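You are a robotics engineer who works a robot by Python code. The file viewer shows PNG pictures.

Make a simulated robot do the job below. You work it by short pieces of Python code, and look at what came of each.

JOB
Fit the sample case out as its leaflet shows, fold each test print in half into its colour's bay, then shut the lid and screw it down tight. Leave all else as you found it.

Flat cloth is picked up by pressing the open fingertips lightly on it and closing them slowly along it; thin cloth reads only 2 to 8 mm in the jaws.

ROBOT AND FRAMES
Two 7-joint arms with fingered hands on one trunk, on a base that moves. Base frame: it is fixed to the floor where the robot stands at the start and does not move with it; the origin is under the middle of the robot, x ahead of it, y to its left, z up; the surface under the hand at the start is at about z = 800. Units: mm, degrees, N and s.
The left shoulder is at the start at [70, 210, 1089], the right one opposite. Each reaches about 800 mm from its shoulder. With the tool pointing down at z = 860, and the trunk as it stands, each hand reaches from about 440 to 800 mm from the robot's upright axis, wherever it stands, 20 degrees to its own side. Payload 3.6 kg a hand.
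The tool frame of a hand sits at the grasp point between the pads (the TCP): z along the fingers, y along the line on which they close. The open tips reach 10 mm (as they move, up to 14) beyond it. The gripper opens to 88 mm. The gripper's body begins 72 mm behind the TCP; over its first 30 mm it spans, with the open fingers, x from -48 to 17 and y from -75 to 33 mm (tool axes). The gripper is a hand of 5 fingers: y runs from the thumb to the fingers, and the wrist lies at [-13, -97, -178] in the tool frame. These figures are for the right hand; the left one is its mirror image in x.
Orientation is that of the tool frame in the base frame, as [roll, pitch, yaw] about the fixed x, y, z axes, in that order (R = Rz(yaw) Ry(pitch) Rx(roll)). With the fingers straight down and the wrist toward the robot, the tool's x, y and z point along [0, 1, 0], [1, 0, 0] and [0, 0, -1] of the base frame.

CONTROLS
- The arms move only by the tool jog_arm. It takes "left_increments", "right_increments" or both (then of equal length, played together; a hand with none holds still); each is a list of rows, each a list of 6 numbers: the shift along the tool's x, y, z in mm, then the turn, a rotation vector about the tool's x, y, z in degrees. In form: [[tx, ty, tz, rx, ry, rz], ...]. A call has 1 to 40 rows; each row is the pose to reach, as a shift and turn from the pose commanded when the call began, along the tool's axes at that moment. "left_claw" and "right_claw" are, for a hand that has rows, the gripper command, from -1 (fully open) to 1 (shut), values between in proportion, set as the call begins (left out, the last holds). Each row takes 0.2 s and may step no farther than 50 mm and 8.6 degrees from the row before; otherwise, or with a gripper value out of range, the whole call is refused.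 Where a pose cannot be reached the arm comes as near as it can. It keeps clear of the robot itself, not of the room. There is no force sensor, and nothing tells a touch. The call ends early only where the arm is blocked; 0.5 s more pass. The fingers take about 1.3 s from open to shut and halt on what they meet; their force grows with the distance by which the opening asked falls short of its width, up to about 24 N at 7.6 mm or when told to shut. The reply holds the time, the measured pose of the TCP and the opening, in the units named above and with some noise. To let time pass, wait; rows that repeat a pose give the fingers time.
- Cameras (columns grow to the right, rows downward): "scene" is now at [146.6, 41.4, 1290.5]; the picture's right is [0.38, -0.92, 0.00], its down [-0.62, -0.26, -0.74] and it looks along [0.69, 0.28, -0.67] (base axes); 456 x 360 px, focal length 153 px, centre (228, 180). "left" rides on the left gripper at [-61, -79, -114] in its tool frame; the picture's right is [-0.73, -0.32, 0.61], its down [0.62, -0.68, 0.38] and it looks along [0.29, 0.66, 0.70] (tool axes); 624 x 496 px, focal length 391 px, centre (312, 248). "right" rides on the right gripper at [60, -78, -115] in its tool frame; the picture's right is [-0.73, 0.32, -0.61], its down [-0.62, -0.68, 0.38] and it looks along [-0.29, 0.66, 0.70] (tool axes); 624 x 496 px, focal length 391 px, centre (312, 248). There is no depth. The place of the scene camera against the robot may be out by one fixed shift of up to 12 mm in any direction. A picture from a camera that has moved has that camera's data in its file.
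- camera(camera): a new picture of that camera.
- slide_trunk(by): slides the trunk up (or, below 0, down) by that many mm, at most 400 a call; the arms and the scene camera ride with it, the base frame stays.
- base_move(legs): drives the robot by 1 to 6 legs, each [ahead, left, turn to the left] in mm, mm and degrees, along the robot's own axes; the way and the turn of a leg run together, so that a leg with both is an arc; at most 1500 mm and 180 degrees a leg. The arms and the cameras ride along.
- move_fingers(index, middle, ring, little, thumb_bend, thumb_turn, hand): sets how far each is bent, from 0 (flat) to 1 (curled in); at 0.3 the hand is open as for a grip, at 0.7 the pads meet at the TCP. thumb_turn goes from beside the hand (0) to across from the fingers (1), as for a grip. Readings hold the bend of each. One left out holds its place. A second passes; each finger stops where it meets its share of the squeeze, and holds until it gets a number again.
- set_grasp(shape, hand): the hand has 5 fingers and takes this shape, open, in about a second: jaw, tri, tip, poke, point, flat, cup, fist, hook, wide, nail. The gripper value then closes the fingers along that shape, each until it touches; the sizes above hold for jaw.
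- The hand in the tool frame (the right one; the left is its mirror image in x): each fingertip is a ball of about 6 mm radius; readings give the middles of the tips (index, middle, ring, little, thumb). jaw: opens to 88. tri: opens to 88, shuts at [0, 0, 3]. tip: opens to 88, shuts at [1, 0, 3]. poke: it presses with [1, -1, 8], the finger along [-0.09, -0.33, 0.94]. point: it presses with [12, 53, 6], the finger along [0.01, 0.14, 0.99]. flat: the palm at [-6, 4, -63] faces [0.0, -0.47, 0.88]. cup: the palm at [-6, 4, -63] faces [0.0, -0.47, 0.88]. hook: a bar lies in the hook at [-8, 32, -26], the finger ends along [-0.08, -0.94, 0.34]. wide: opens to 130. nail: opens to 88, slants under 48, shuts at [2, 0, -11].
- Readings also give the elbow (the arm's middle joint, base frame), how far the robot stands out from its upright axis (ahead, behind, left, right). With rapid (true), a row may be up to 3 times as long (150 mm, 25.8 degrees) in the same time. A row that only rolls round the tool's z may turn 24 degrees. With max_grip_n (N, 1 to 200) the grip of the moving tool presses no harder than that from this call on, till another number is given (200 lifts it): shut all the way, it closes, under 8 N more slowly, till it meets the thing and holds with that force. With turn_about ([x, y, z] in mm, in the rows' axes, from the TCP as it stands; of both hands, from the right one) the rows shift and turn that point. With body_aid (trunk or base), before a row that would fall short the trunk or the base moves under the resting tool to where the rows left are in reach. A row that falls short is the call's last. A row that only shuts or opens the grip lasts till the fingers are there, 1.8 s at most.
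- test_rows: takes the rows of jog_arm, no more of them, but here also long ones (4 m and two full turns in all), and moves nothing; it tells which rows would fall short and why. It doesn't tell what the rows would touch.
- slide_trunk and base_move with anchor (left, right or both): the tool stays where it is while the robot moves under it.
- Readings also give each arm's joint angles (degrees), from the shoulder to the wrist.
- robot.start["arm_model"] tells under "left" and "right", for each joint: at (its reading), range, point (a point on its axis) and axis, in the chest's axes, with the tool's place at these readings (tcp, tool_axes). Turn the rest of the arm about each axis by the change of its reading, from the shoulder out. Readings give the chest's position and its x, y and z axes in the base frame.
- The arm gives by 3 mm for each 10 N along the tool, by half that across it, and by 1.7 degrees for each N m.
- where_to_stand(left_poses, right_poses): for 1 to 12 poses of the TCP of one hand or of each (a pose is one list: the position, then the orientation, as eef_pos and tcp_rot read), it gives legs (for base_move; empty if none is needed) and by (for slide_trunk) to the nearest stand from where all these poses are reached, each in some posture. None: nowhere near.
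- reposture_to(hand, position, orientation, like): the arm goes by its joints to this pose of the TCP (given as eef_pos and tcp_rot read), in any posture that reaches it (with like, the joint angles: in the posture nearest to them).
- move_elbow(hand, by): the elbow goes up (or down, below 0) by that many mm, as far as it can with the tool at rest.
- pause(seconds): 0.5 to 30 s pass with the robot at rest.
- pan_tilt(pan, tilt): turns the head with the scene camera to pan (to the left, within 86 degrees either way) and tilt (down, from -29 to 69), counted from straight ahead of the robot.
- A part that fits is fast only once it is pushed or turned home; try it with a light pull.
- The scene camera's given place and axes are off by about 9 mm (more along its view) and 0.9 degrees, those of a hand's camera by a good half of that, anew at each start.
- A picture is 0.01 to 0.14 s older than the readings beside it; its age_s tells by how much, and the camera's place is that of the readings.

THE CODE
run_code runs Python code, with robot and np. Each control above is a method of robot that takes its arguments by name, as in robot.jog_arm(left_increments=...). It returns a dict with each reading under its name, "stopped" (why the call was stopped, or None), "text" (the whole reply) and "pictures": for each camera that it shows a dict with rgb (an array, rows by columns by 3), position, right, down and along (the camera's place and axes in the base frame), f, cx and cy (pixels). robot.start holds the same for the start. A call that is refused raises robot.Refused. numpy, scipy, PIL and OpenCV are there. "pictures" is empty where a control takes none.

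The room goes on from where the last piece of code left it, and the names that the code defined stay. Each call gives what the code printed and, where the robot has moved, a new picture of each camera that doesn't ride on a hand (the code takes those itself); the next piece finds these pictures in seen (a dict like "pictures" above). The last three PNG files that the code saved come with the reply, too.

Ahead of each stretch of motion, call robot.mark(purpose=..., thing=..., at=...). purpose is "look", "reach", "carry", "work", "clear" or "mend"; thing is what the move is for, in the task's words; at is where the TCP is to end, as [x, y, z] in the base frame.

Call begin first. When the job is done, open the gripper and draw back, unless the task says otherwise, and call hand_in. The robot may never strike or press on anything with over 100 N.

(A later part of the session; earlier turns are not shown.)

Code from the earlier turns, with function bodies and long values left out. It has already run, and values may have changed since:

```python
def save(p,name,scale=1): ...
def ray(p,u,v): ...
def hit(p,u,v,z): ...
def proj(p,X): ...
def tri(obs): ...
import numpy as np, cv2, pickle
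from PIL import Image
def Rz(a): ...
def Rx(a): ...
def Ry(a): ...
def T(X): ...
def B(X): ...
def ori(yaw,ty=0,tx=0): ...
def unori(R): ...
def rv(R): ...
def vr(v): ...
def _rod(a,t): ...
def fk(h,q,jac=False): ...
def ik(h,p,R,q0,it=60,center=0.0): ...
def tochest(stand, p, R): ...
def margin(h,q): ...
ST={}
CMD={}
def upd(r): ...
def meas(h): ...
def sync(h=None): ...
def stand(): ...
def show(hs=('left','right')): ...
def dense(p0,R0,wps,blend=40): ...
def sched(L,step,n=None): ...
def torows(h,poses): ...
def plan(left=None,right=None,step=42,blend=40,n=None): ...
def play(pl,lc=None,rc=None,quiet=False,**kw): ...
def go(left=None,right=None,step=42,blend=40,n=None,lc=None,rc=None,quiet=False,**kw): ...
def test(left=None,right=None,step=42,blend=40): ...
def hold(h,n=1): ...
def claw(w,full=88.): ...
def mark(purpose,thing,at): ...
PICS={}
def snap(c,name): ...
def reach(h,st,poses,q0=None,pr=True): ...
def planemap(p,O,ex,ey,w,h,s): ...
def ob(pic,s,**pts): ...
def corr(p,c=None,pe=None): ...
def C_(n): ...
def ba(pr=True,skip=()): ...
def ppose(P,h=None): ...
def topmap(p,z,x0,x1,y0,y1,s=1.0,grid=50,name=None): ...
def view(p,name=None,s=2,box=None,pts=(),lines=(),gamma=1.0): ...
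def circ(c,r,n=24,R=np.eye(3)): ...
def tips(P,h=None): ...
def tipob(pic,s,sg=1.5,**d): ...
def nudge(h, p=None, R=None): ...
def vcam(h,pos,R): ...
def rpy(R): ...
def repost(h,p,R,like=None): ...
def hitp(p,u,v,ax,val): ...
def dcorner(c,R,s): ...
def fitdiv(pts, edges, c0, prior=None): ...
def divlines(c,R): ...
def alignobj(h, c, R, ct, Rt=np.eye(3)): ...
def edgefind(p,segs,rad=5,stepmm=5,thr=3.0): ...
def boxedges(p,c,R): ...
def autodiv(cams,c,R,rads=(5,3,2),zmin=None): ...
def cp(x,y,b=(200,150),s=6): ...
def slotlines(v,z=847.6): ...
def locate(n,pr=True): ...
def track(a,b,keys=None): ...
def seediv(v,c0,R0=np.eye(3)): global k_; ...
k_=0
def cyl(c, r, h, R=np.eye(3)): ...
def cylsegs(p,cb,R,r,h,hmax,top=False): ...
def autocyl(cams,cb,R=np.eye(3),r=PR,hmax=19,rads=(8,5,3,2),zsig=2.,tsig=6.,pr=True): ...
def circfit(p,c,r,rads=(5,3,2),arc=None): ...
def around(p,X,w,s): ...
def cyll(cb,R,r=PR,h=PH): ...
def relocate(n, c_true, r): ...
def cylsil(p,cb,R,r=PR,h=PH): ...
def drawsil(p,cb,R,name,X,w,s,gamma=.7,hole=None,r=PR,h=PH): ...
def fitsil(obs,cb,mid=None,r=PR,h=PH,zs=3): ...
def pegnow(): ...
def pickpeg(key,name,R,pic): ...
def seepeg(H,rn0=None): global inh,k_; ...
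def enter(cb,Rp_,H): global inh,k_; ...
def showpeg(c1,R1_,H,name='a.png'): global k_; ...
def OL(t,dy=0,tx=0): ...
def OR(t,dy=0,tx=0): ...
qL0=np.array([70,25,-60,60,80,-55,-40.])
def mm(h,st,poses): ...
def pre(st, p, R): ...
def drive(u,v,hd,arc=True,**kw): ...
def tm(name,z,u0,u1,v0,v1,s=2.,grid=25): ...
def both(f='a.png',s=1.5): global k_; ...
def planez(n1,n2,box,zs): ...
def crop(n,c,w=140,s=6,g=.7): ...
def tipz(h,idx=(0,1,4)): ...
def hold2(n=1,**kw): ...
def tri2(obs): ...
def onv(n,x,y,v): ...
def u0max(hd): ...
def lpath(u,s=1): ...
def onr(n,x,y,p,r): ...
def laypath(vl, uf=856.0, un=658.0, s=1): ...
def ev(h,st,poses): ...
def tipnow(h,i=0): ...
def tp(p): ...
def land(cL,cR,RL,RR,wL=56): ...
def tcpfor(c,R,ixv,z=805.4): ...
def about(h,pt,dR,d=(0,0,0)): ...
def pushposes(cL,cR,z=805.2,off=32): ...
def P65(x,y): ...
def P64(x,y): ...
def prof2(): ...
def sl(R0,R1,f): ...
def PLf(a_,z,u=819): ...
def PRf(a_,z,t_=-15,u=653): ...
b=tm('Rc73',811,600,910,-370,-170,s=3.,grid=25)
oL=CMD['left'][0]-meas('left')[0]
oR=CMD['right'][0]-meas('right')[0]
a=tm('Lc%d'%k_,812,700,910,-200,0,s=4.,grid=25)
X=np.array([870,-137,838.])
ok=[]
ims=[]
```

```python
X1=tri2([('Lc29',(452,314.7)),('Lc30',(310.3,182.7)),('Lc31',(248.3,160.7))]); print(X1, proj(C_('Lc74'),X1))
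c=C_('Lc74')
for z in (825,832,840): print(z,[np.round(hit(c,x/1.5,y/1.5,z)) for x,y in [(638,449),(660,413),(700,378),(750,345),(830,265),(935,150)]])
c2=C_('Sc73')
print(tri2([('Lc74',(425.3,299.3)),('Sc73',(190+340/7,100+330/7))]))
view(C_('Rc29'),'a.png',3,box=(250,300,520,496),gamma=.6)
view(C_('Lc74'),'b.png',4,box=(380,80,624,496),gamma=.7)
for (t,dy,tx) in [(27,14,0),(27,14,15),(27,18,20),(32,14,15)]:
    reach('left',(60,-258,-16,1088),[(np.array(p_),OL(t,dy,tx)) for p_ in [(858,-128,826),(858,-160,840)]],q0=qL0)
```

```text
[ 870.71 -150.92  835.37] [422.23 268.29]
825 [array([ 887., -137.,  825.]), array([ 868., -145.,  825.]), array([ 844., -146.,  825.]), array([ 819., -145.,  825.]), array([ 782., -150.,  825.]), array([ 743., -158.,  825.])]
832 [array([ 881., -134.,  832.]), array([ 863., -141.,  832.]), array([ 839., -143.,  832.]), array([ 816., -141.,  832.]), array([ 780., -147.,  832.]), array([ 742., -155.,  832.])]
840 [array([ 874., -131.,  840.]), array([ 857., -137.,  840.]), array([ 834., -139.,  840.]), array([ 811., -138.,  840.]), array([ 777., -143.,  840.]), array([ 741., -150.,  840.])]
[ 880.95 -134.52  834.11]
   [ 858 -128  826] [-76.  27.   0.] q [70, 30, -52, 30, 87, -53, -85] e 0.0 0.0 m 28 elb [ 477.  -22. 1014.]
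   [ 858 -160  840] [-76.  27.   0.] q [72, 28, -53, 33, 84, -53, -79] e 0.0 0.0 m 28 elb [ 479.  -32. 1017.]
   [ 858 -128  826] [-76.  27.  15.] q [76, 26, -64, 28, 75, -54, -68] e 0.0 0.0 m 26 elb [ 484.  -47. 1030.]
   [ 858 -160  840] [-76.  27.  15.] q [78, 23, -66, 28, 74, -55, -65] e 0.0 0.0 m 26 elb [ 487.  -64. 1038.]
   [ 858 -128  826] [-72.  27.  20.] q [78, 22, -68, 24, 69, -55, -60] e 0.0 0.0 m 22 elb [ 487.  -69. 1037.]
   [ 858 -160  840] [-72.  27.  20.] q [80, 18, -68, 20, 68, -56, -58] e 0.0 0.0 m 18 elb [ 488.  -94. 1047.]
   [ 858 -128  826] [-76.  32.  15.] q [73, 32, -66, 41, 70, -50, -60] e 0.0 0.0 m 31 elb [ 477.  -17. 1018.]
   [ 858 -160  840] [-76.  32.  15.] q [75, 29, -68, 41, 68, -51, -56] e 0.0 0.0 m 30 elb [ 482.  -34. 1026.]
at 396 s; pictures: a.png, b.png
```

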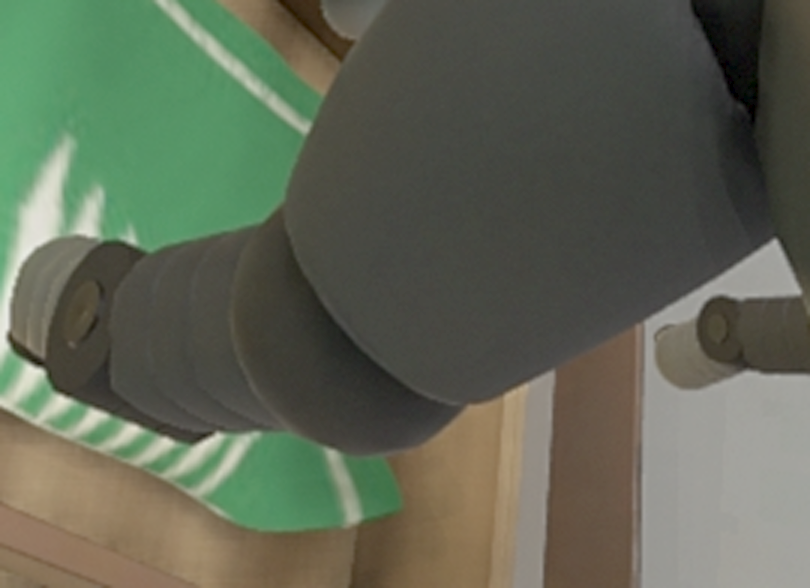

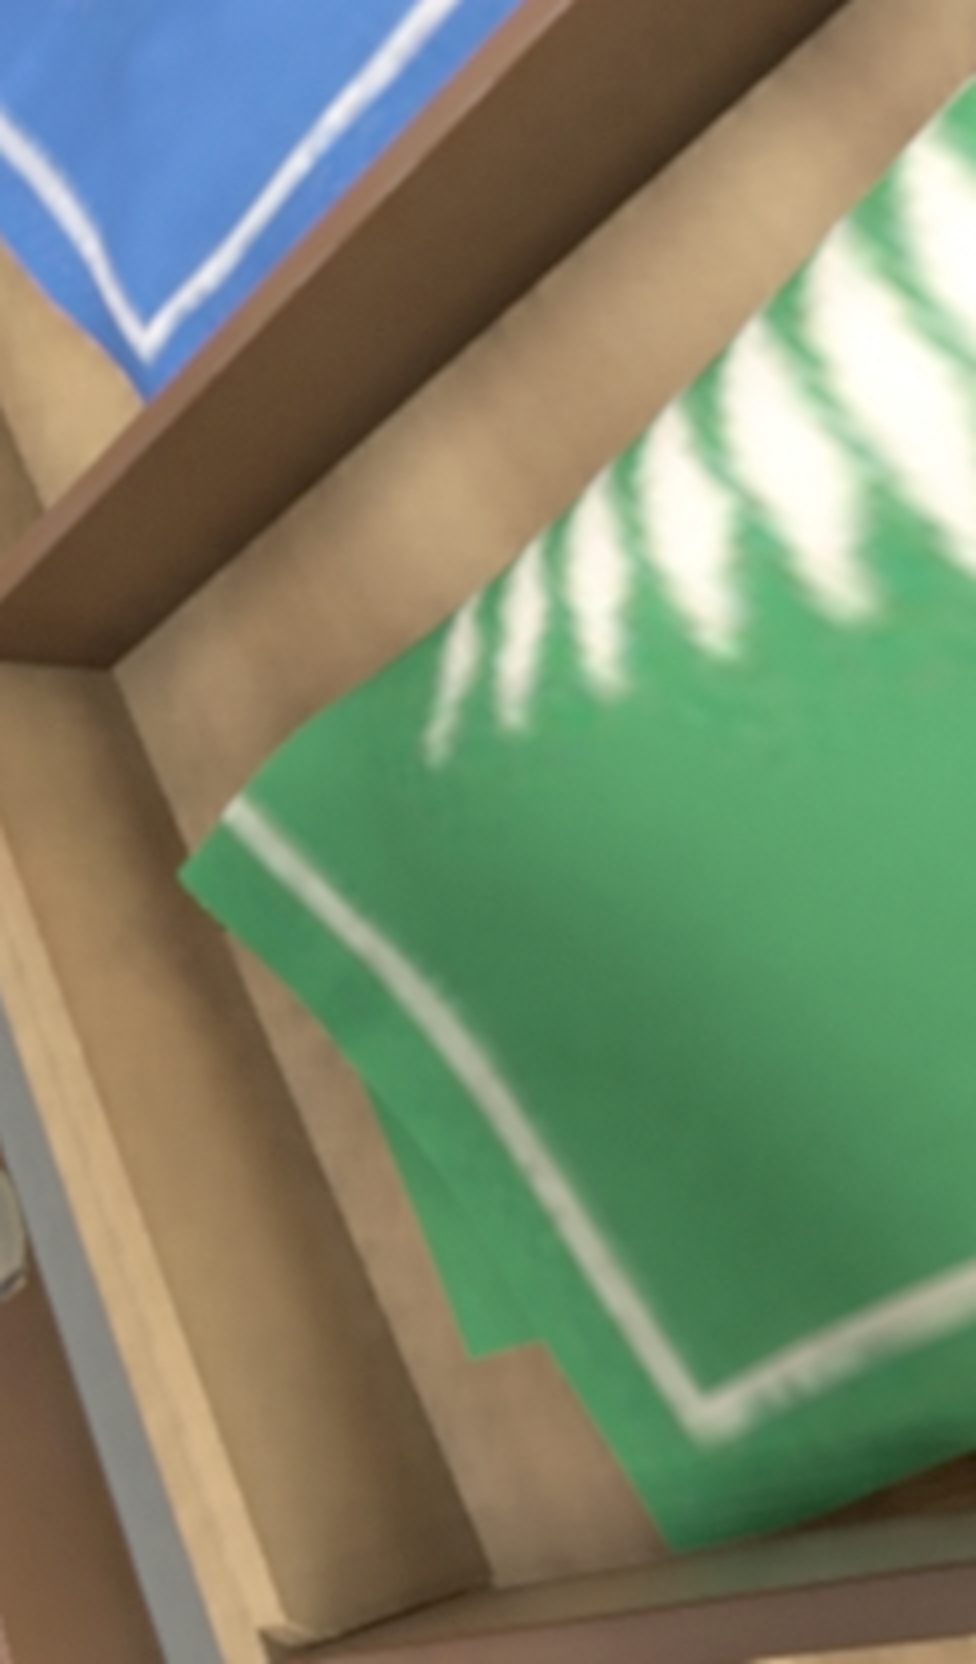

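```python
Rg=OL(27,12,-4)
mark('reach','green print',[856,-131,827])
go(left=[(np.array([852,-128,870.])+oL,Rg),(np.array([856,-131,845.])+oL,Rg)],lc=claw(42),step=30,quiet=True)
snap('left','La')
p,R=nudge('left',[856,-131,828.],Rg)
go(left=[(p,R)],step=10)
print(tipz('left',(0,1,2,4)))
snap('left','Lb')
Image.fromarray(np.hstack([PICS['La']['rgb'],PICS['Lb']['rgb']])).resize((1872,744),Image.LANCZOS).save('a.png')
```

```text
left [ 855.8 -130.6  829.4] [-78.3  26.9  -3.7] w 40.2 dcmd [ 0.2  4.5 -1.3] [ 0.6  0.3 -0.3] q [71, 30, -52, 28, 95, -55, -92] elb [ 479.  -19. 1016.]
t 399.1 stand [  60.2 -258.   -16.  1088.3] stopped None
[[857.8, -155.9, 825.1], [870.1, -155.7, 833.2], [880.2, -153.3, 840.7], [852.5, -104.5, 826.0]]
at 399 s; pictures: scene, a.png
```

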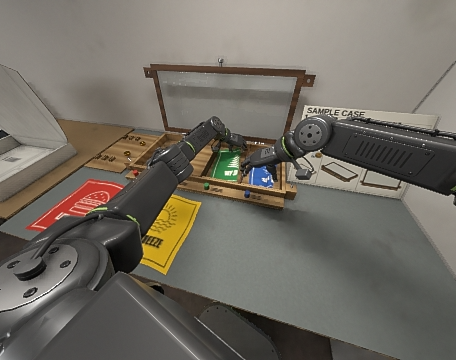

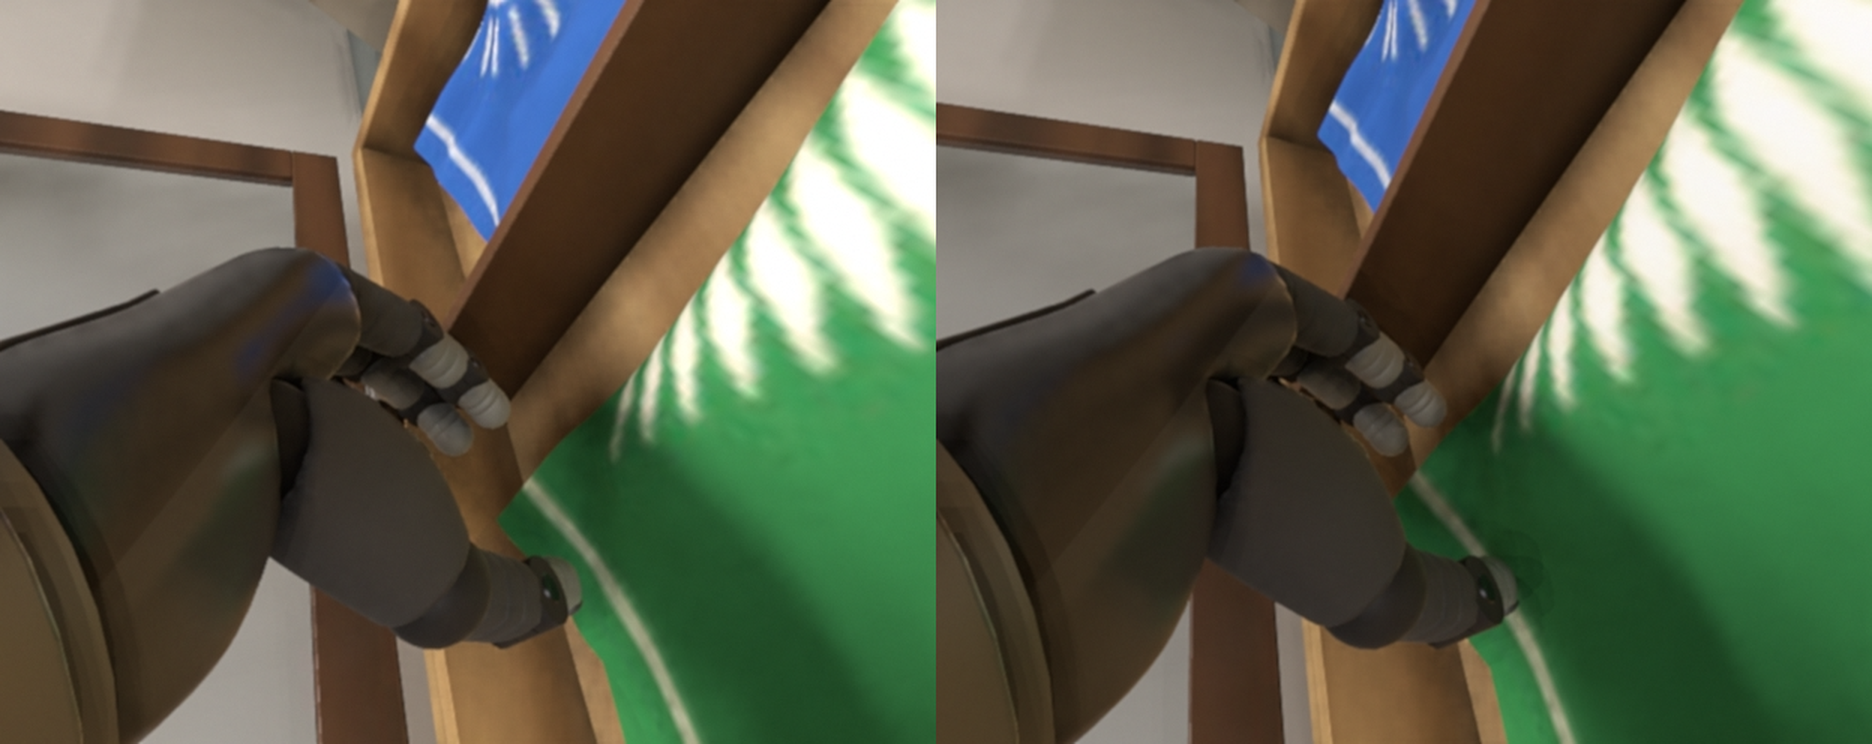

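```python
print(tri2([('La',(526/1.5,485/1.5)),('Lb',((1413-936)/1.5,478/1.5)),('Lc74',(380+235/4,80+808/4))]))
print(tri2([('La',(614/1.5,458/1.5)),('Lb',((1497-936)/1.5,447/1.5)),('Lc74',(380+435/4,80+762/4))]))
print(tri2([('La',(500/1.5,521/1.5)),('Lc74',(380+180/4,80+875/4))]))
```

```text
[ 870.29 -140.36  826.84]
[ 839.5  -131.63  820.22]
[ 881.07 -133.7   832.42]
at 399 s; pictures: none, as the robot has not moved
```

```python
p,R=nudge('left',[857,-136,822.],Rg)
play({'left':[(p+[0,2,3],R),(p,R)]},quiet=True)
print(tipz('left',(0,1,2,4)))
mark('work','green print',[857,-160,832])
play({'left':[(p,R)]*3},lc=1,max_grip_n=12,quiet=True)
print(tipz('left',(0,1,2,4)),ST['left_width'],ST['left_fingertips'])
both()
view(C_('Sc%d'%k_),'b.png',7,box=(190,100,320,210))
```

```text
[[860.1, -159.4, 815.0], [872.4, -159.2, 823.2], [882.4, -156.7, 830.8], [854.9, -108.0, 815.6]]
[[855.1, -136.6, 813.6], [869.3, -137.5, 820.5], [878.9, -135.4, 830.4], [859.0, -122.7, 816.6]] 0.2 [[-5.6, 1.4, 3.8], [9.7, 5.2, 4.1], [23.0, 5.5, -0.1], [36.1, 11.2, -9.9], [1.7, -11.4, 3.2]]
pics 75
at 402 s; pictures: scene, a.png, b.png
```

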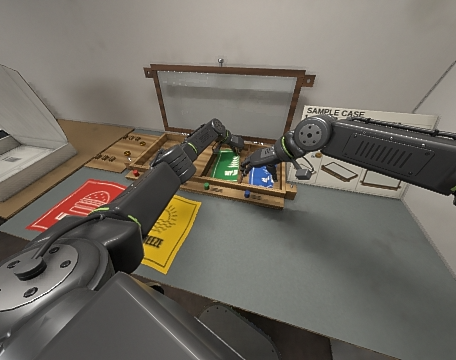

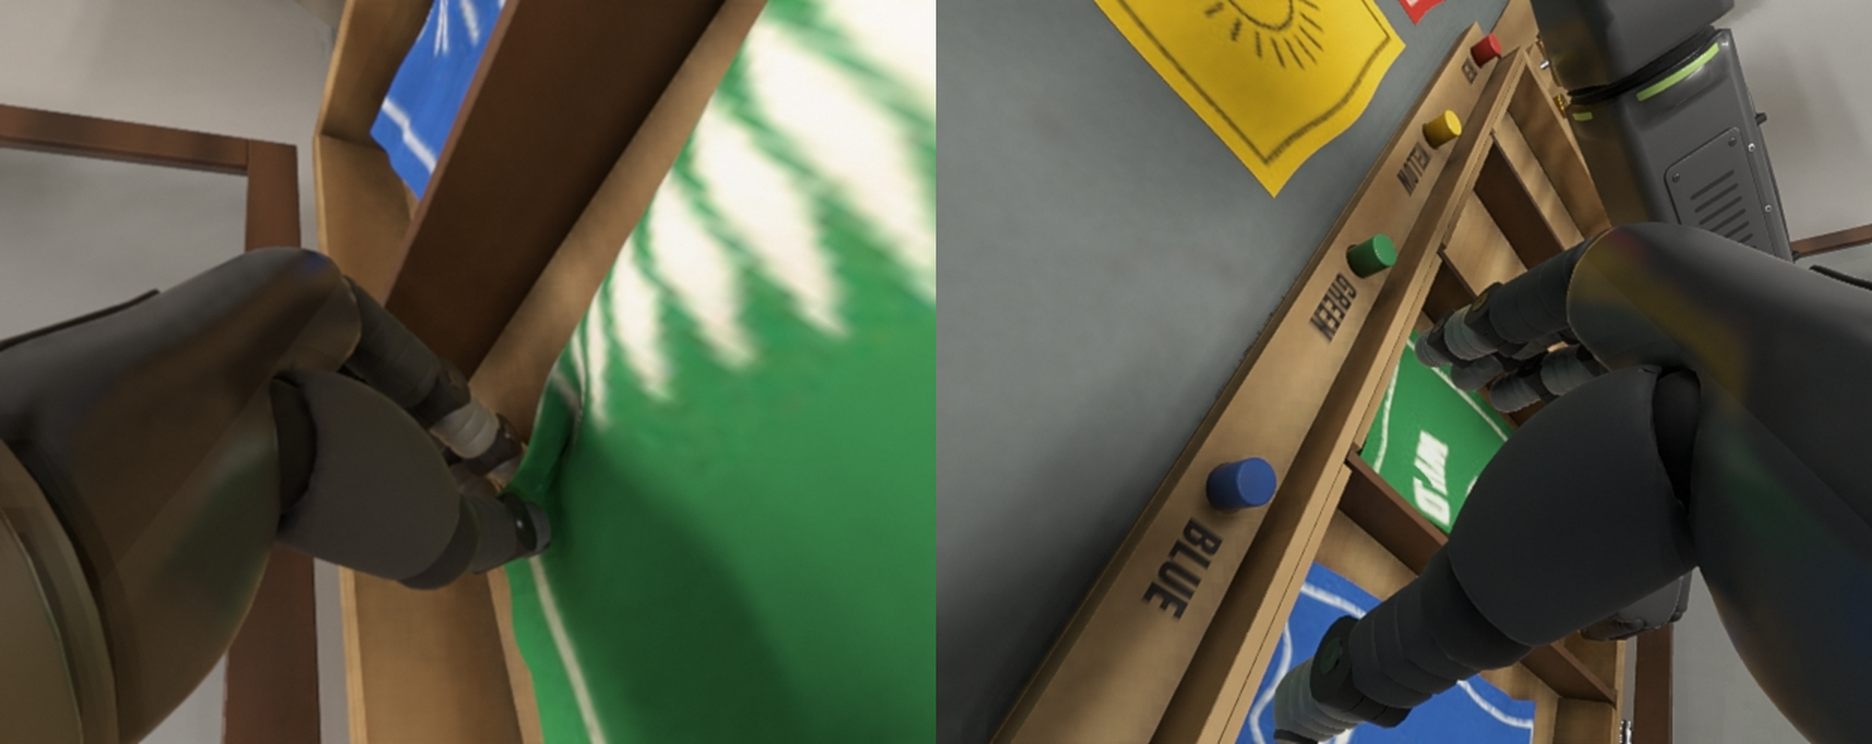

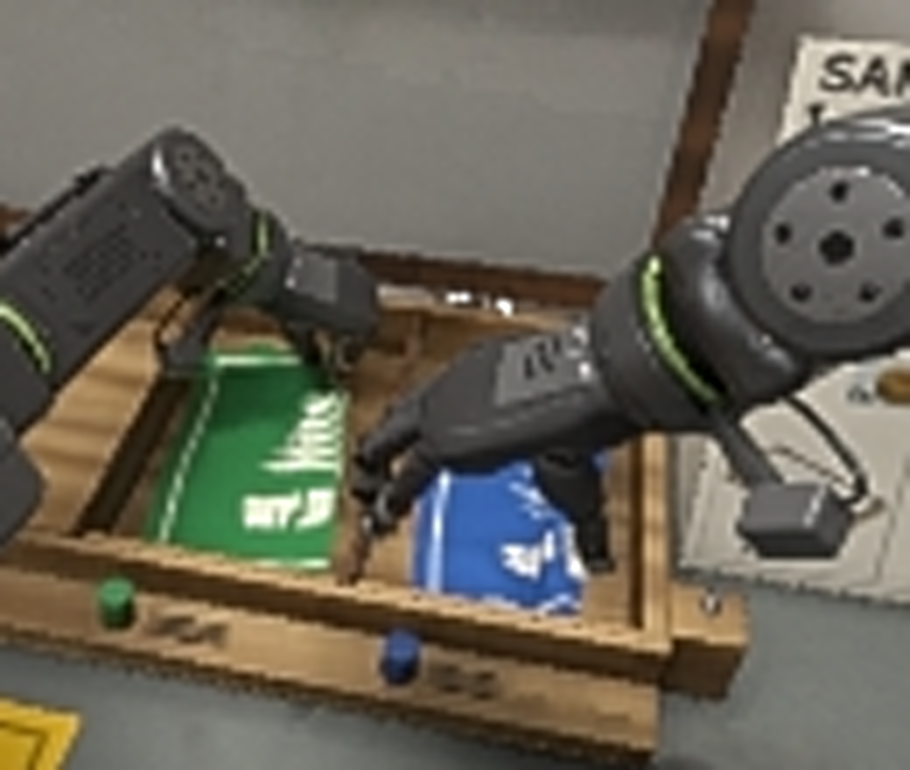

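```python
p,R=CMD['left']
Rg2=OL(27,12,-9)
play({'left':[(p+[0,-5,5],R),(p+[1,-12,10],sl(R,Rg2,.4)),(p+[2,-20,13],sl(R,Rg2,.8)),(p+[3,-28,14],Rg2)]})
print(tipz('left',(0,1,2,4)))
both()
view(C_('Sc%d'%k_),'b.png',7,box=(190,100,320,210))
```

```text
left [ 862.5 -163.3  834.1] [-78.5  26.9  -8.5] w 0.2 dcmd [ 2.7  5.2 -3.2] [ 0.4  0.2 -0.3] q [75, 22, -42, 11, 93, -57, -104] elb [ 485.  -65. 1036.]
t 404.6 stand [  60.  -258.1  -16.  1088. ] stopped None
[[862.6, -165.5, 830.6], [873.2, -164.6, 836.1], [883.1, -156.8, 844.9], [864.2, -154.8, 830.7]]
pics 76
at 405 s; pictures: scene, a.png, b.png
```

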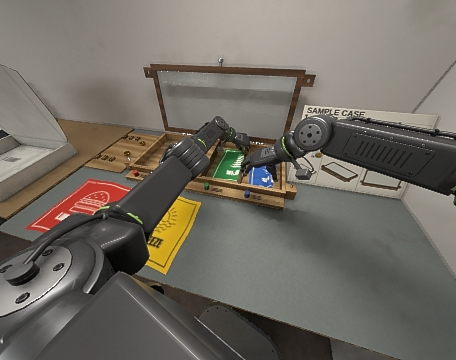

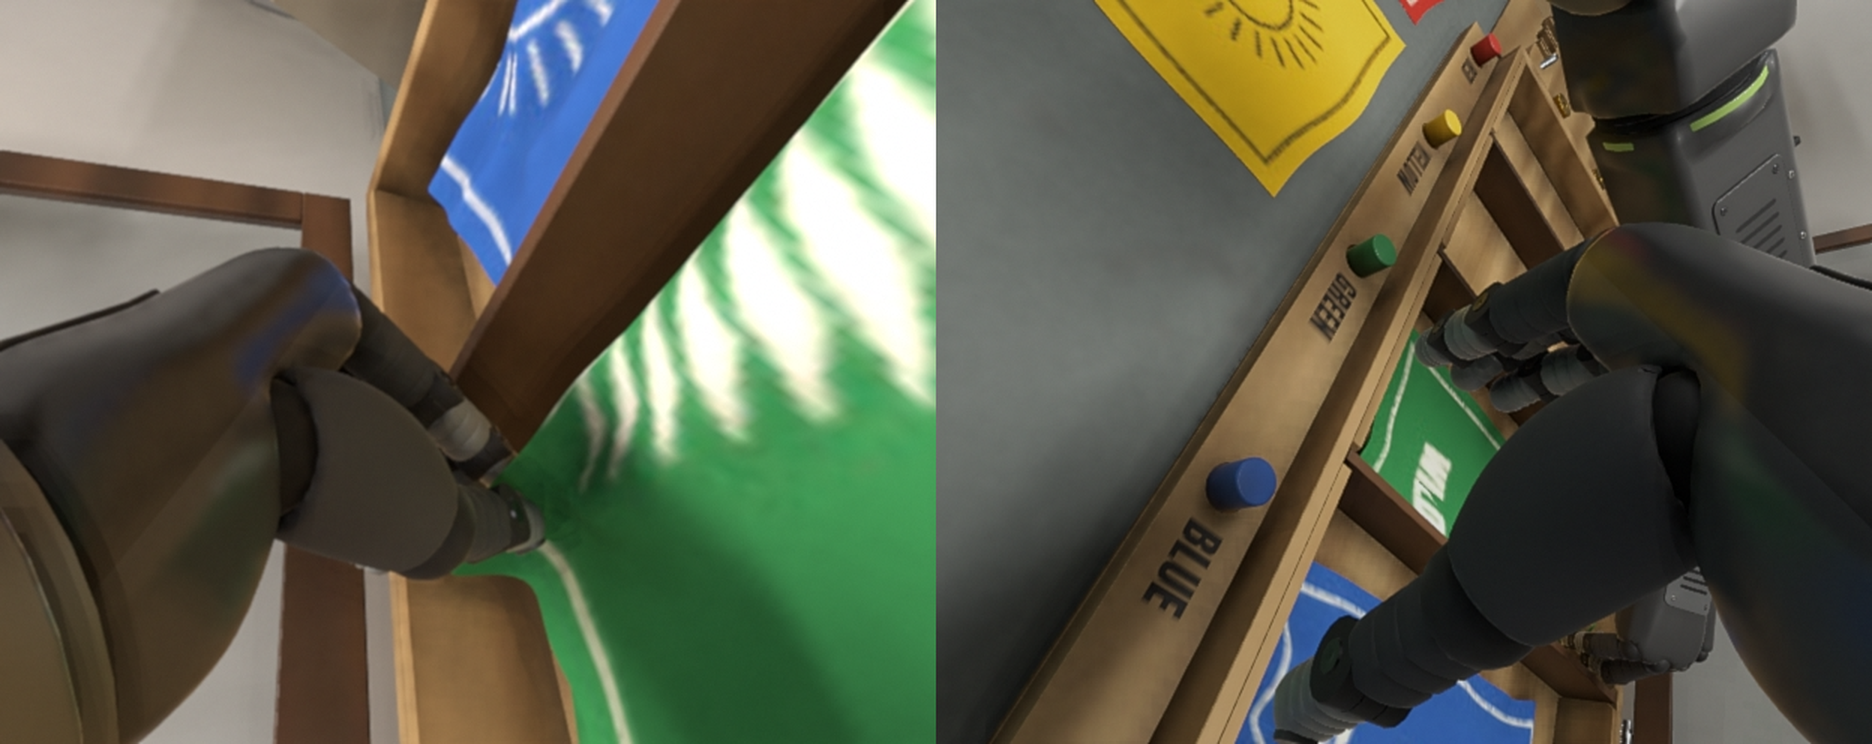

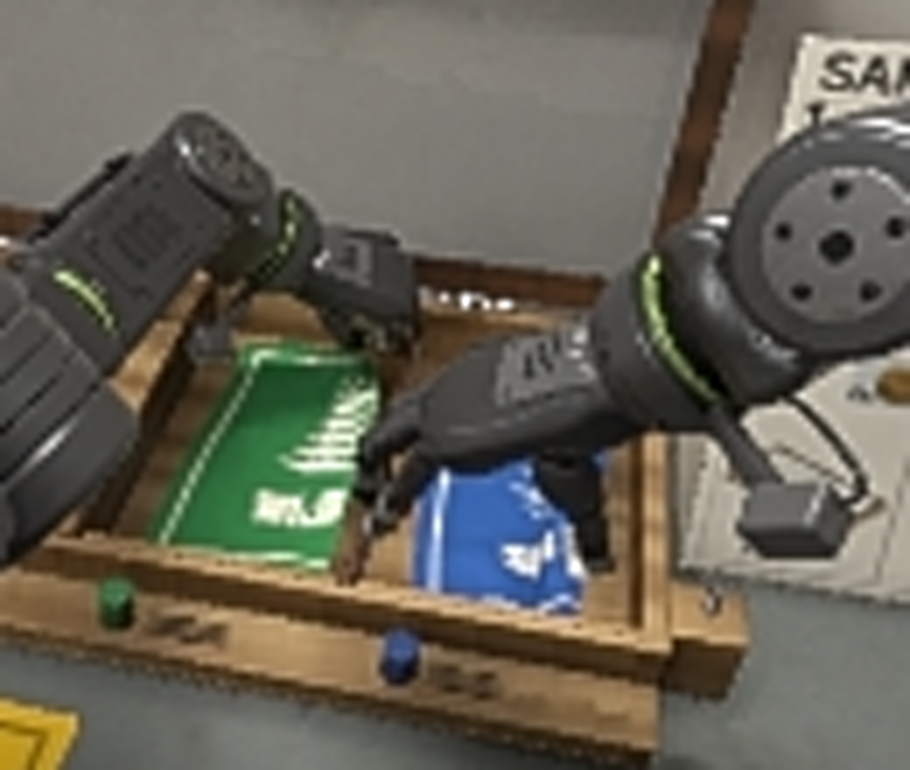

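```python
mark('clear','green print',[820,-85,950])
p,R=CMD['left']
play({'left':[(p+[0,1,0],R),(p+[0,2,0],R),(p+[0,2,3],R),(p+[0,2,12],R),(p+[-2,3,30],R),(p+[-8,10,55],sl(R,OL(27,14),.3)),(p+[-18,30,82],sl(R,OL(27,14),.6)),(p+[-30,58,102],OL(27,14))]},lc=claw(24),max_grip_n=200)
both()
a=tm('Lc%d'%k_,812,700,910,-200,0,s=4.,grid=25)
Image.fromarray(a).save('b.png')
```

```text
left [ 830.8 -107.3  934.8] [-76.6  26.7   0.3] w 25.8 dcmd [ 1.   3.2 -4.5] [ 0.2  0.4 -0.5] q [73, 42, -49, 54, 81, -65, -68] elb [ 461.   41. 1037.]
t 408.0 stand [  60.  -257.7  -16.  1088.4] stopped None
pics 77
at 408 s; pictures: scene, a.png, b.png
```

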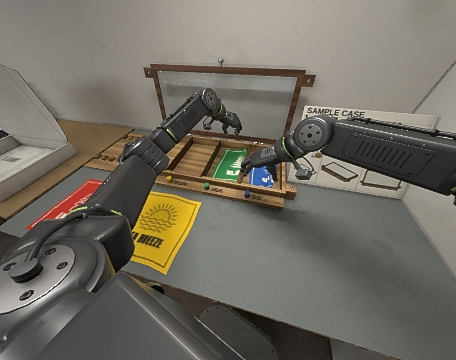

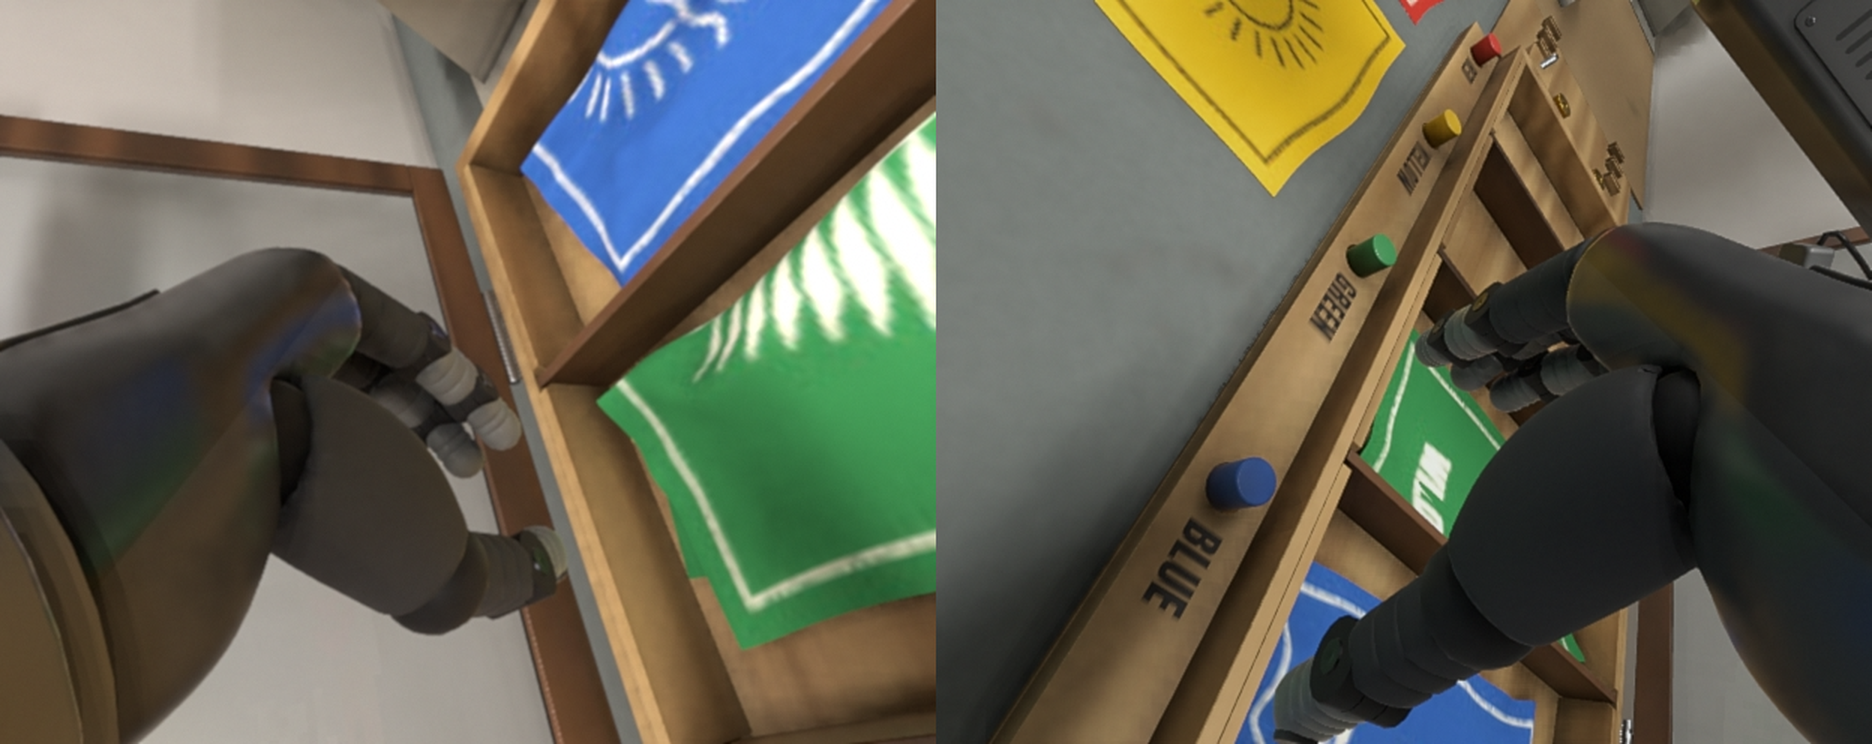

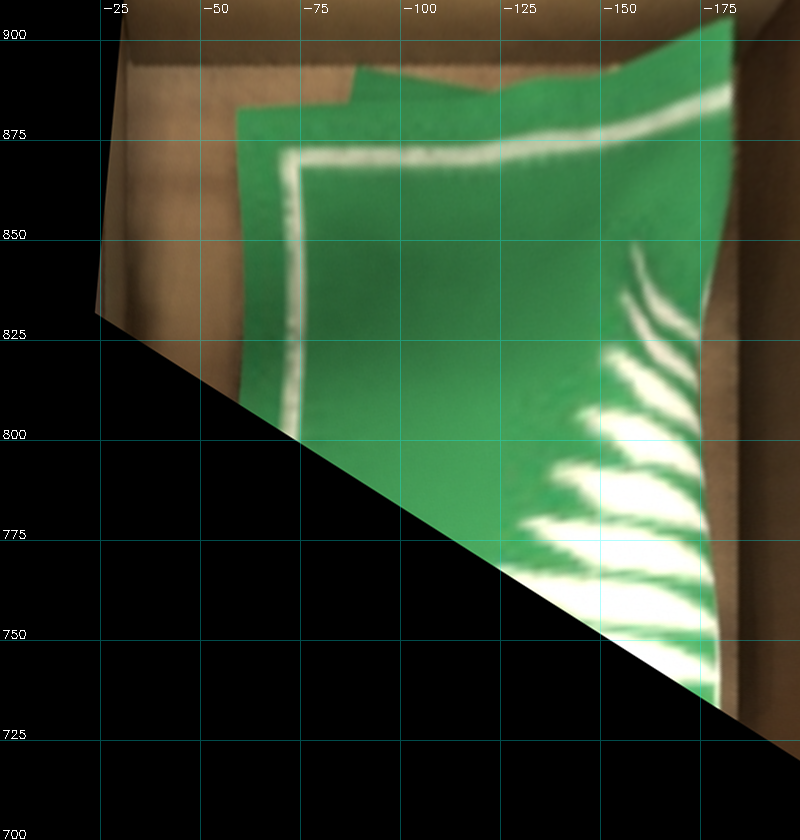

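```python
c=C_('Lc77')
print('lower corner',hit(c,689/1.5,577/1.5,809),'top corner',hit(c,742/1.5,650/1.5,810.5),'junction',hit(c,706/1.5,577/1.5,811),hit(c,662/1.5,490/1.5,812),'wall',hit(c,749/1.5,735/1.5,807),hit(c,700/1.5,612/1.5,807))
tipP=np.array([-12,52,0.])
for ty in (-28,28):
  for tx in (-5,5):
    R=ori(0,ty,tx); print(ty,tx,np.round(R[:,2],2),np.round(R[:,0],2))
s0=tuple(stand())
for yaw in (0,-10,10):
    for ty in (-28,28):
        R=ori(yaw,ty,5)
        if R[1,2]>0:
            reach('left',s0,[(np.array(t_)-R@tipP,R) for t_ in [(885,-97,850),(891,-97,814),(889,-62,814)]],q0=np.array(ST['left_joint angles'],float))
```

```text
lower corner [895.78 -90.21 809.  ] top corner [883.97 -59.19 810.5 ] junction [885.64 -87.31 811.  ] [ 888.27 -126.49  812.  ] wall [900.05 -31.92 807.  ] [899.32 -76.6  807.  ]
-28 -5 [ 0.09 -0.47 -0.88] [ 0.    0.88 -0.47]
-28 5 [-0.09 -0.47 -0.88] [ 0.    0.88 -0.47]
28 -5 [ 0.09  0.47 -0.88] [0.   0.88 0.47]
28 5 [-0.09  0.47 -0.88] [0.   0.88 0.47]
   [833. -89. 860.] [ 0. 28.  5.] q [80, 27, -78, 42, 39, -74, 28] e 0.0 0.0 m 7 elb [ 486.  -44. 1044.]
   [839. -89. 824.] [ 0. 28.  5.] q [78, 23, -82, 33, 42, -67, 29] e 0.0 0.0 m 14 elb [ 486.  -65. 1034.]
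   [837. -54. 824.] [ 0. 28.  5.] q [79, 29, -85, 39, 44, -66, 29] e 0.0 0.0 m 15 elb [ 483.  -33. 1037.]
   [835. -80. 860.] [-10.  28.   5.] q [78, 33, -76, 50, 40, -69, 21] e 0.0 0.0 m 12 elb [ 480.  -11. 1040.]
   [841. -80. 824.] [-10.  28.   5.] q [77, 30, -81, 43, 42, -63, 22] e 0.0 0.0 m 18 elb [ 481.  -27. 1031.]
   [839. -45. 824.] [-10.  28.   5.] q [77, 35, -82, 47, 44, -61, 21] e 0.0 0.0 m 20 elb [ 476.   -0. 1033.]
   [833. -98. 860.] [10. 28.  5.] q [80, 17, -72, 25, 32, -75, 31] e 0.0 0.0 m 6 elb [ 488.  -98. 1048.]
   [839. -98. 824.] [10. 28.  5.] q [78, 14, -74, 18, 33, -69, 31] e 6.8 0.4 m 12 elb [ 484. -115. 1035.]
   [837. -63. 824.] [10. 28.  5.] q [78, 17, -74, 19, 35, -68, 29] e 0.0 0.0 m 13 elb [ 486.  -95. 1035.]
at 408 s; pictures: none, as the robot has not moved
```

```python
mark('mend','green print',[839,-89,824])
upd(robot.set_grasp(shape='point',hand='left'))
print(ST['left_fingertips'])
tipP=np.array(ST['left_fingertips'][0])
Rp=ori(-4,27,-5)
oL=CMD['left'][0]-meas('left')[0]
L=[(np.array([825,-95,905.])+oL,sl(meas('left')[1],Rp,.6)),(np.array([884,-96,846.])-Rp@tipP+oL,Rp)]
t_=test(left=L)
```

```text
[[-12.3, 54.8, -0.7], [7.8, -6.4, -46.1], [22.5, -9.0, -48.8], [31.3, -8.1, -51.1], [-14.6, 28.7, -22.5]]
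every row is in reach
left fingertips at the last pose, as now bent (base frame): [[786.0, 417.0, 848.0], [730.0, 385.0, 893.0], [721.0, 393.0, 902.0], [718.0, 400.0, 909.0], [765.0, 392.0, 864.0]]
at 410 s; pictures: scene
```

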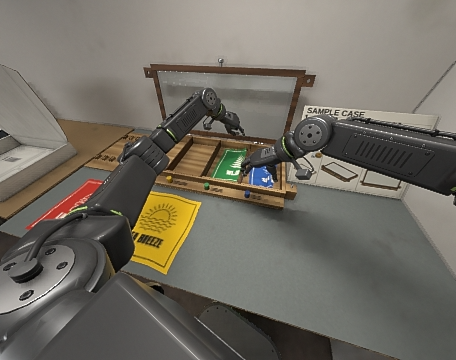

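```python
go(left=L,step=30)
print(tipnow('left',0),tipz('left',(1,2,3,4)))
both()
c=C_('Lc%d'%k_)
view(c,'b.png',2,pts=[tipnow('left',0),[895.8,-90.2,809],[884,-59,810.5],[888.3,-126.5,812]],gamma=.7)
```

```text
left [830.1 -75.7 850.2] [-4.4 27.3 -4.9] w 80.5 dcmd [ 0.5  6.3 -0.9] [ 0.3  0.1 -0.4] q [65, 37, -58, 64, 22, -71, 27] elb [461.  17. 994.]
t 413.1 stand [  59.9 -257.9  -16.  1088.7] stopped None
[880.6  -91.16 848.55] [[818.7, -89.6, 895.9], [817.6, -79.6, 906.0], [817.0, -72.9, 913.3], [852.3, -100.8, 865.8]]
pics 78
at 413 s; pictures: scene, a.png, b.png
```

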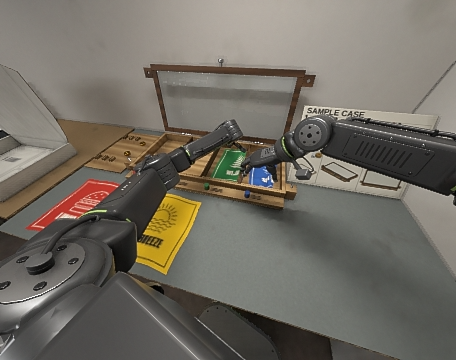

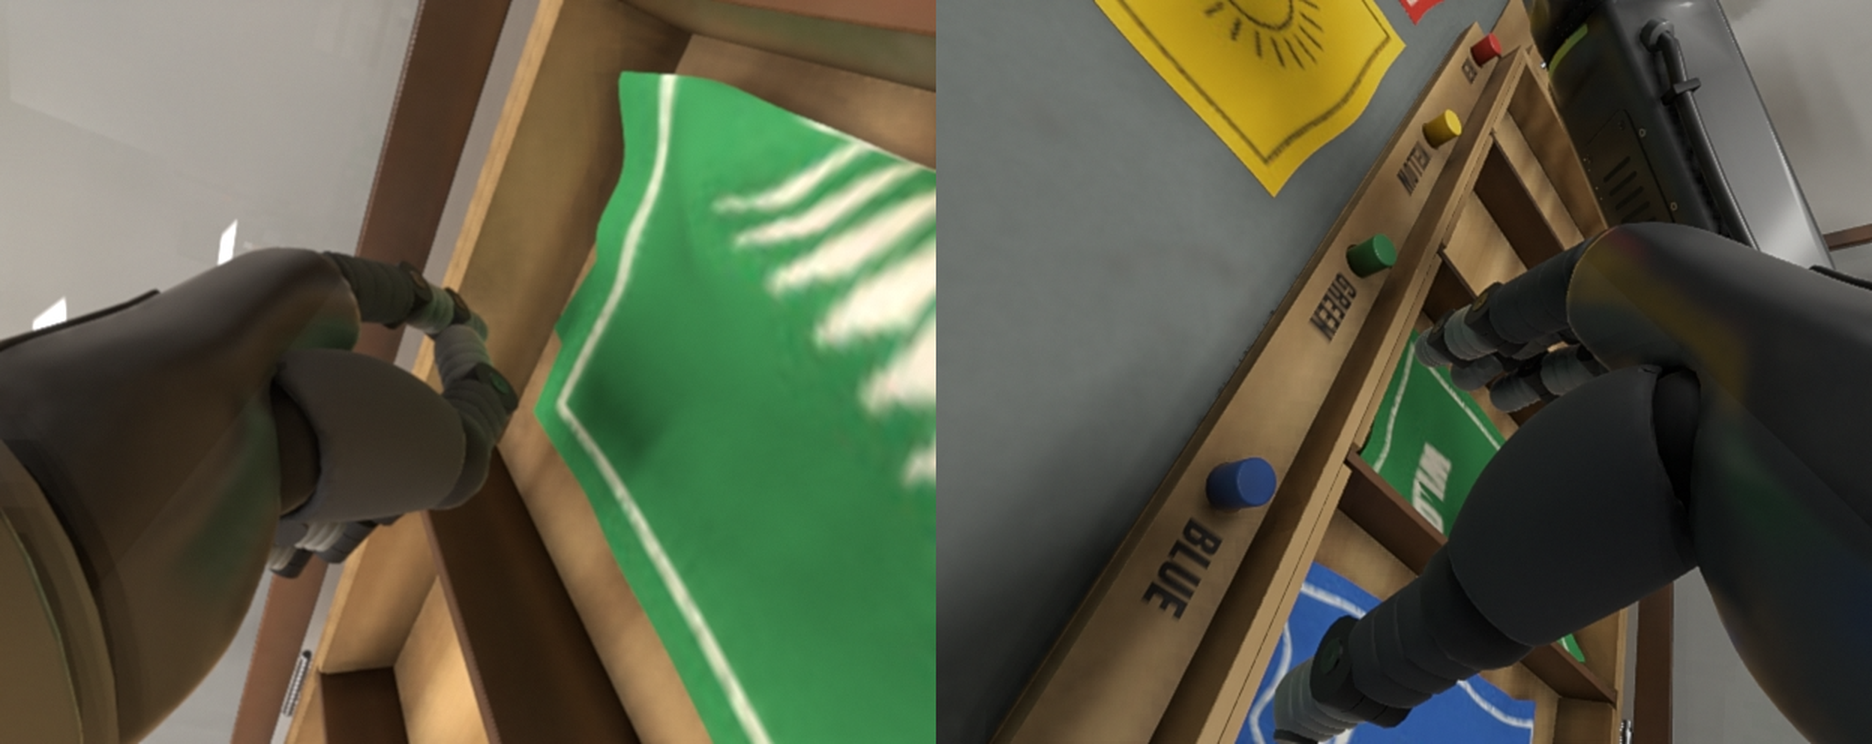

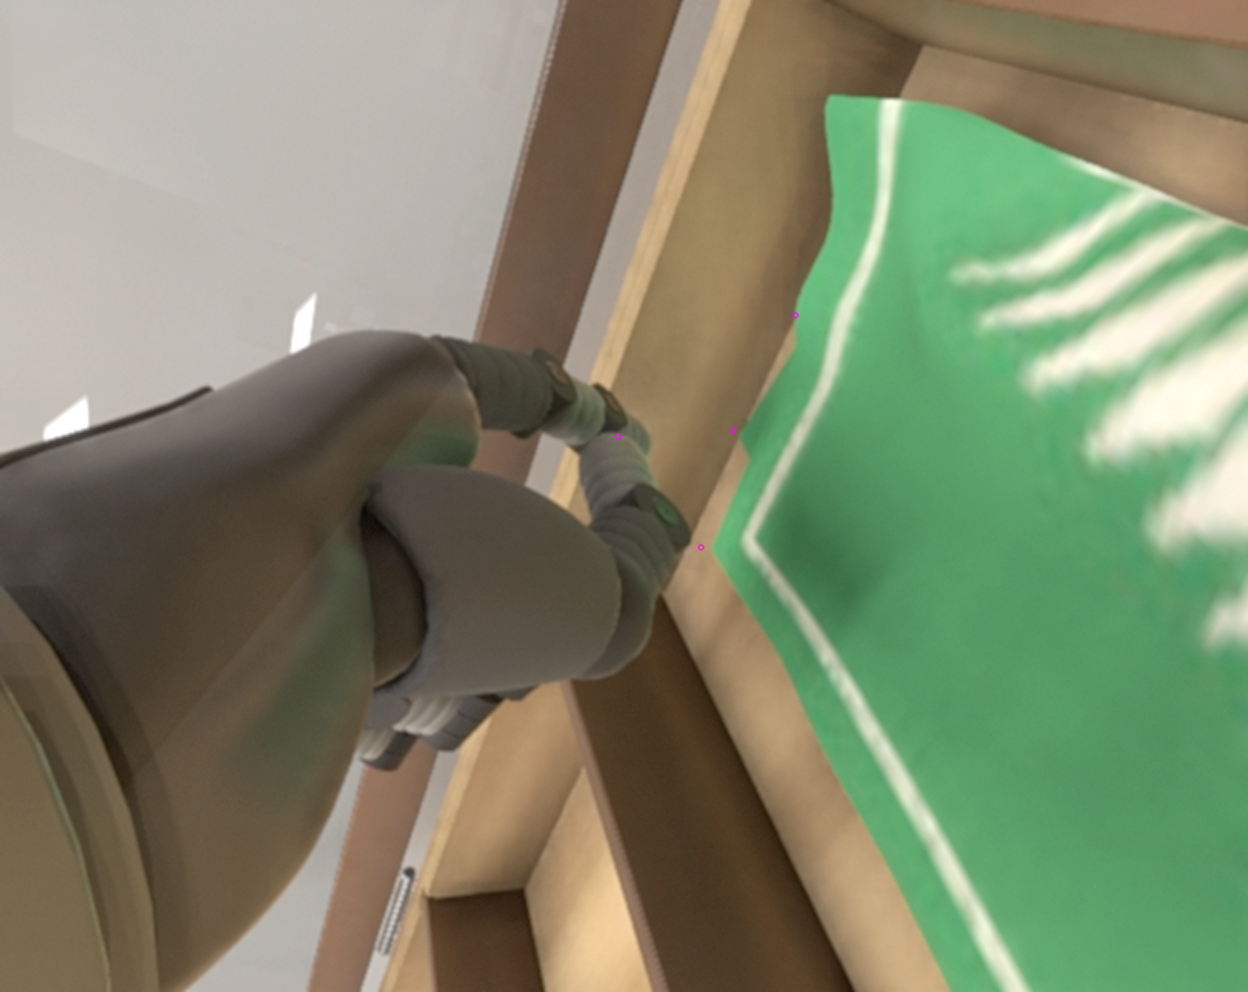

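```python
print('lower corner',hit(c,739/2,433/2,809),'junction',hit(c,748/2,455/2,811),hit(c,797/2,345/2,811),'top corner',hit(c,714/2,550/2,810.5),'wall',hit(c,667/2,595/2,807),hit(c,770/2,372/2,807),hit(c,922/2,46/2,807))
print(tri2([('Lc78',(739/2,433/2)),('Lc77',(689/1.5,577/1.5))]),tri2([('Lc78',(714/2,550/2)),('Lc77',(742/1.5,650/1.5))]),tri2([('Lc78',(828/2,96/2)),('Lc77',(597/1.5,403/1.5))]),tri2([('Lc78',(748/2,455/2)),('Lc77',(706/1.5,577/1.5))]))
def tipmove(h,t_,i=0):
    p,R=CMD[h]; return (p+np.asarray(t_,float)-tipnow(h,i),R)
a=tipmove('left',[889,-96,822])
go(left=[a],step=12,quiet=True)
print(tipnow('left',0))
snap('left','La'); view(C_('La'),'a.png',3,box=(220,120,520,400),pts=[tipnow('left',0)],gamma=.7)
```

```text
lower corner [892.93 -91.14 809.  ] junction [882.48 -90.58 811.  ] [ 883.99 -120.95  811.  ] top corner [878.34 -62.68 810.5 ] wall [893.8 -32.7 807. ] [ 894.79 -108.9   807.  ] [ 895.33 -185.94  807.  ]
[896.17 -90.08 807.53] [885.33 -58.76 806.76] [ 889.42 -171.38  827.89] [888.48 -87.72 807.01]
[888.98 -96.08 821.01]
at 414 s; pictures: scene, a.png
```

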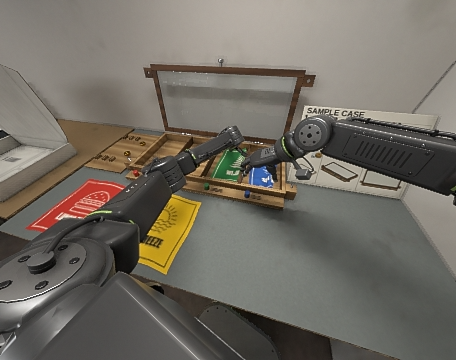

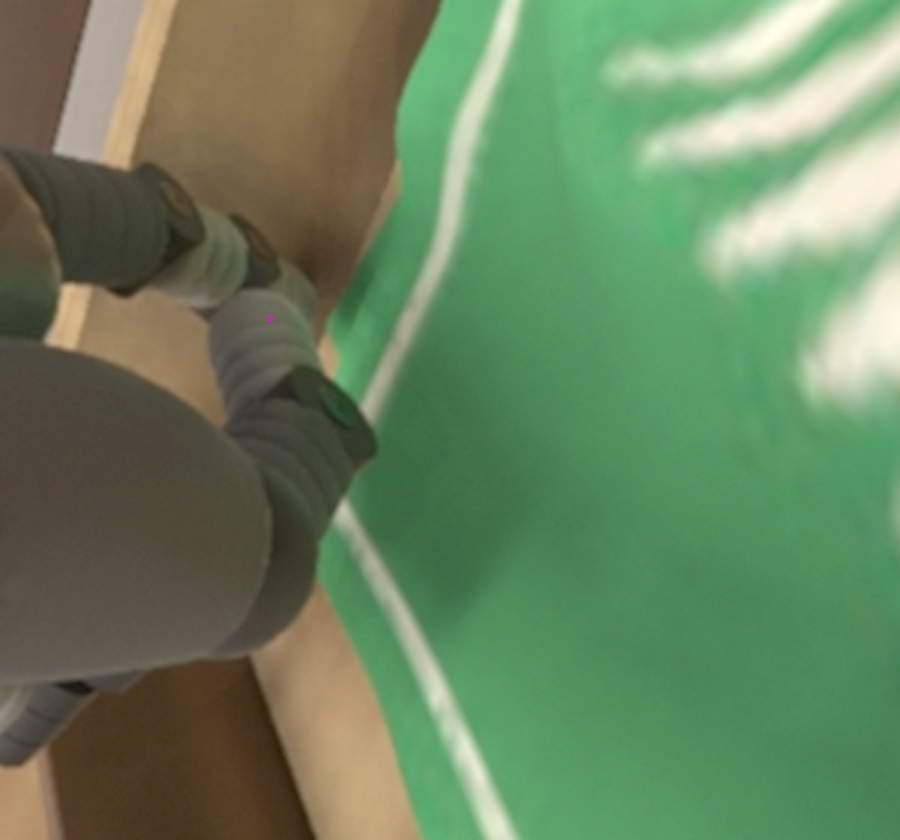

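```python
p,R=tipmove('left',[892,-95.5,812.3])
play({'left':[(p+[0,0,3],R),(p,R)]},quiet=True)
print(tipnow('left',0),ST['left_fingertips'][0],ST['left_bend'])
snap('left','La')
play({'left':[(p+[0,d,0],R) for d in (3,7,12,16)]},quiet=True)
print(tipnow('left',0),ST['left_fingertips'][0],ST['left_bend'])
snap('left','Lb')
Image.fromarray(np.hstack([PICS['La']['rgb'],PICS['Lb']['rgb']])).resize((1872,744),Image.LANCZOS).save('a.png')
Image.fromarray(np.hstack([tm(n,807.5,780,910,-190,-20,s=4.,grid=25) for n in ('Lc78','La','Lb')])).save('b.png')
```

```text
[892.16 -96.5  815.23] [-11.3, 51.6, 0.3] [0.31, 1.0, 1.0, 1.0, 0.99, 0.88]
[892.23 -85.55 814.6 ] [-11.6, 52.4, 0.0] [0.29, 1.0, 1.0, 1.0, 0.99, 0.88]
at 417 s; pictures: scene, a.png
```

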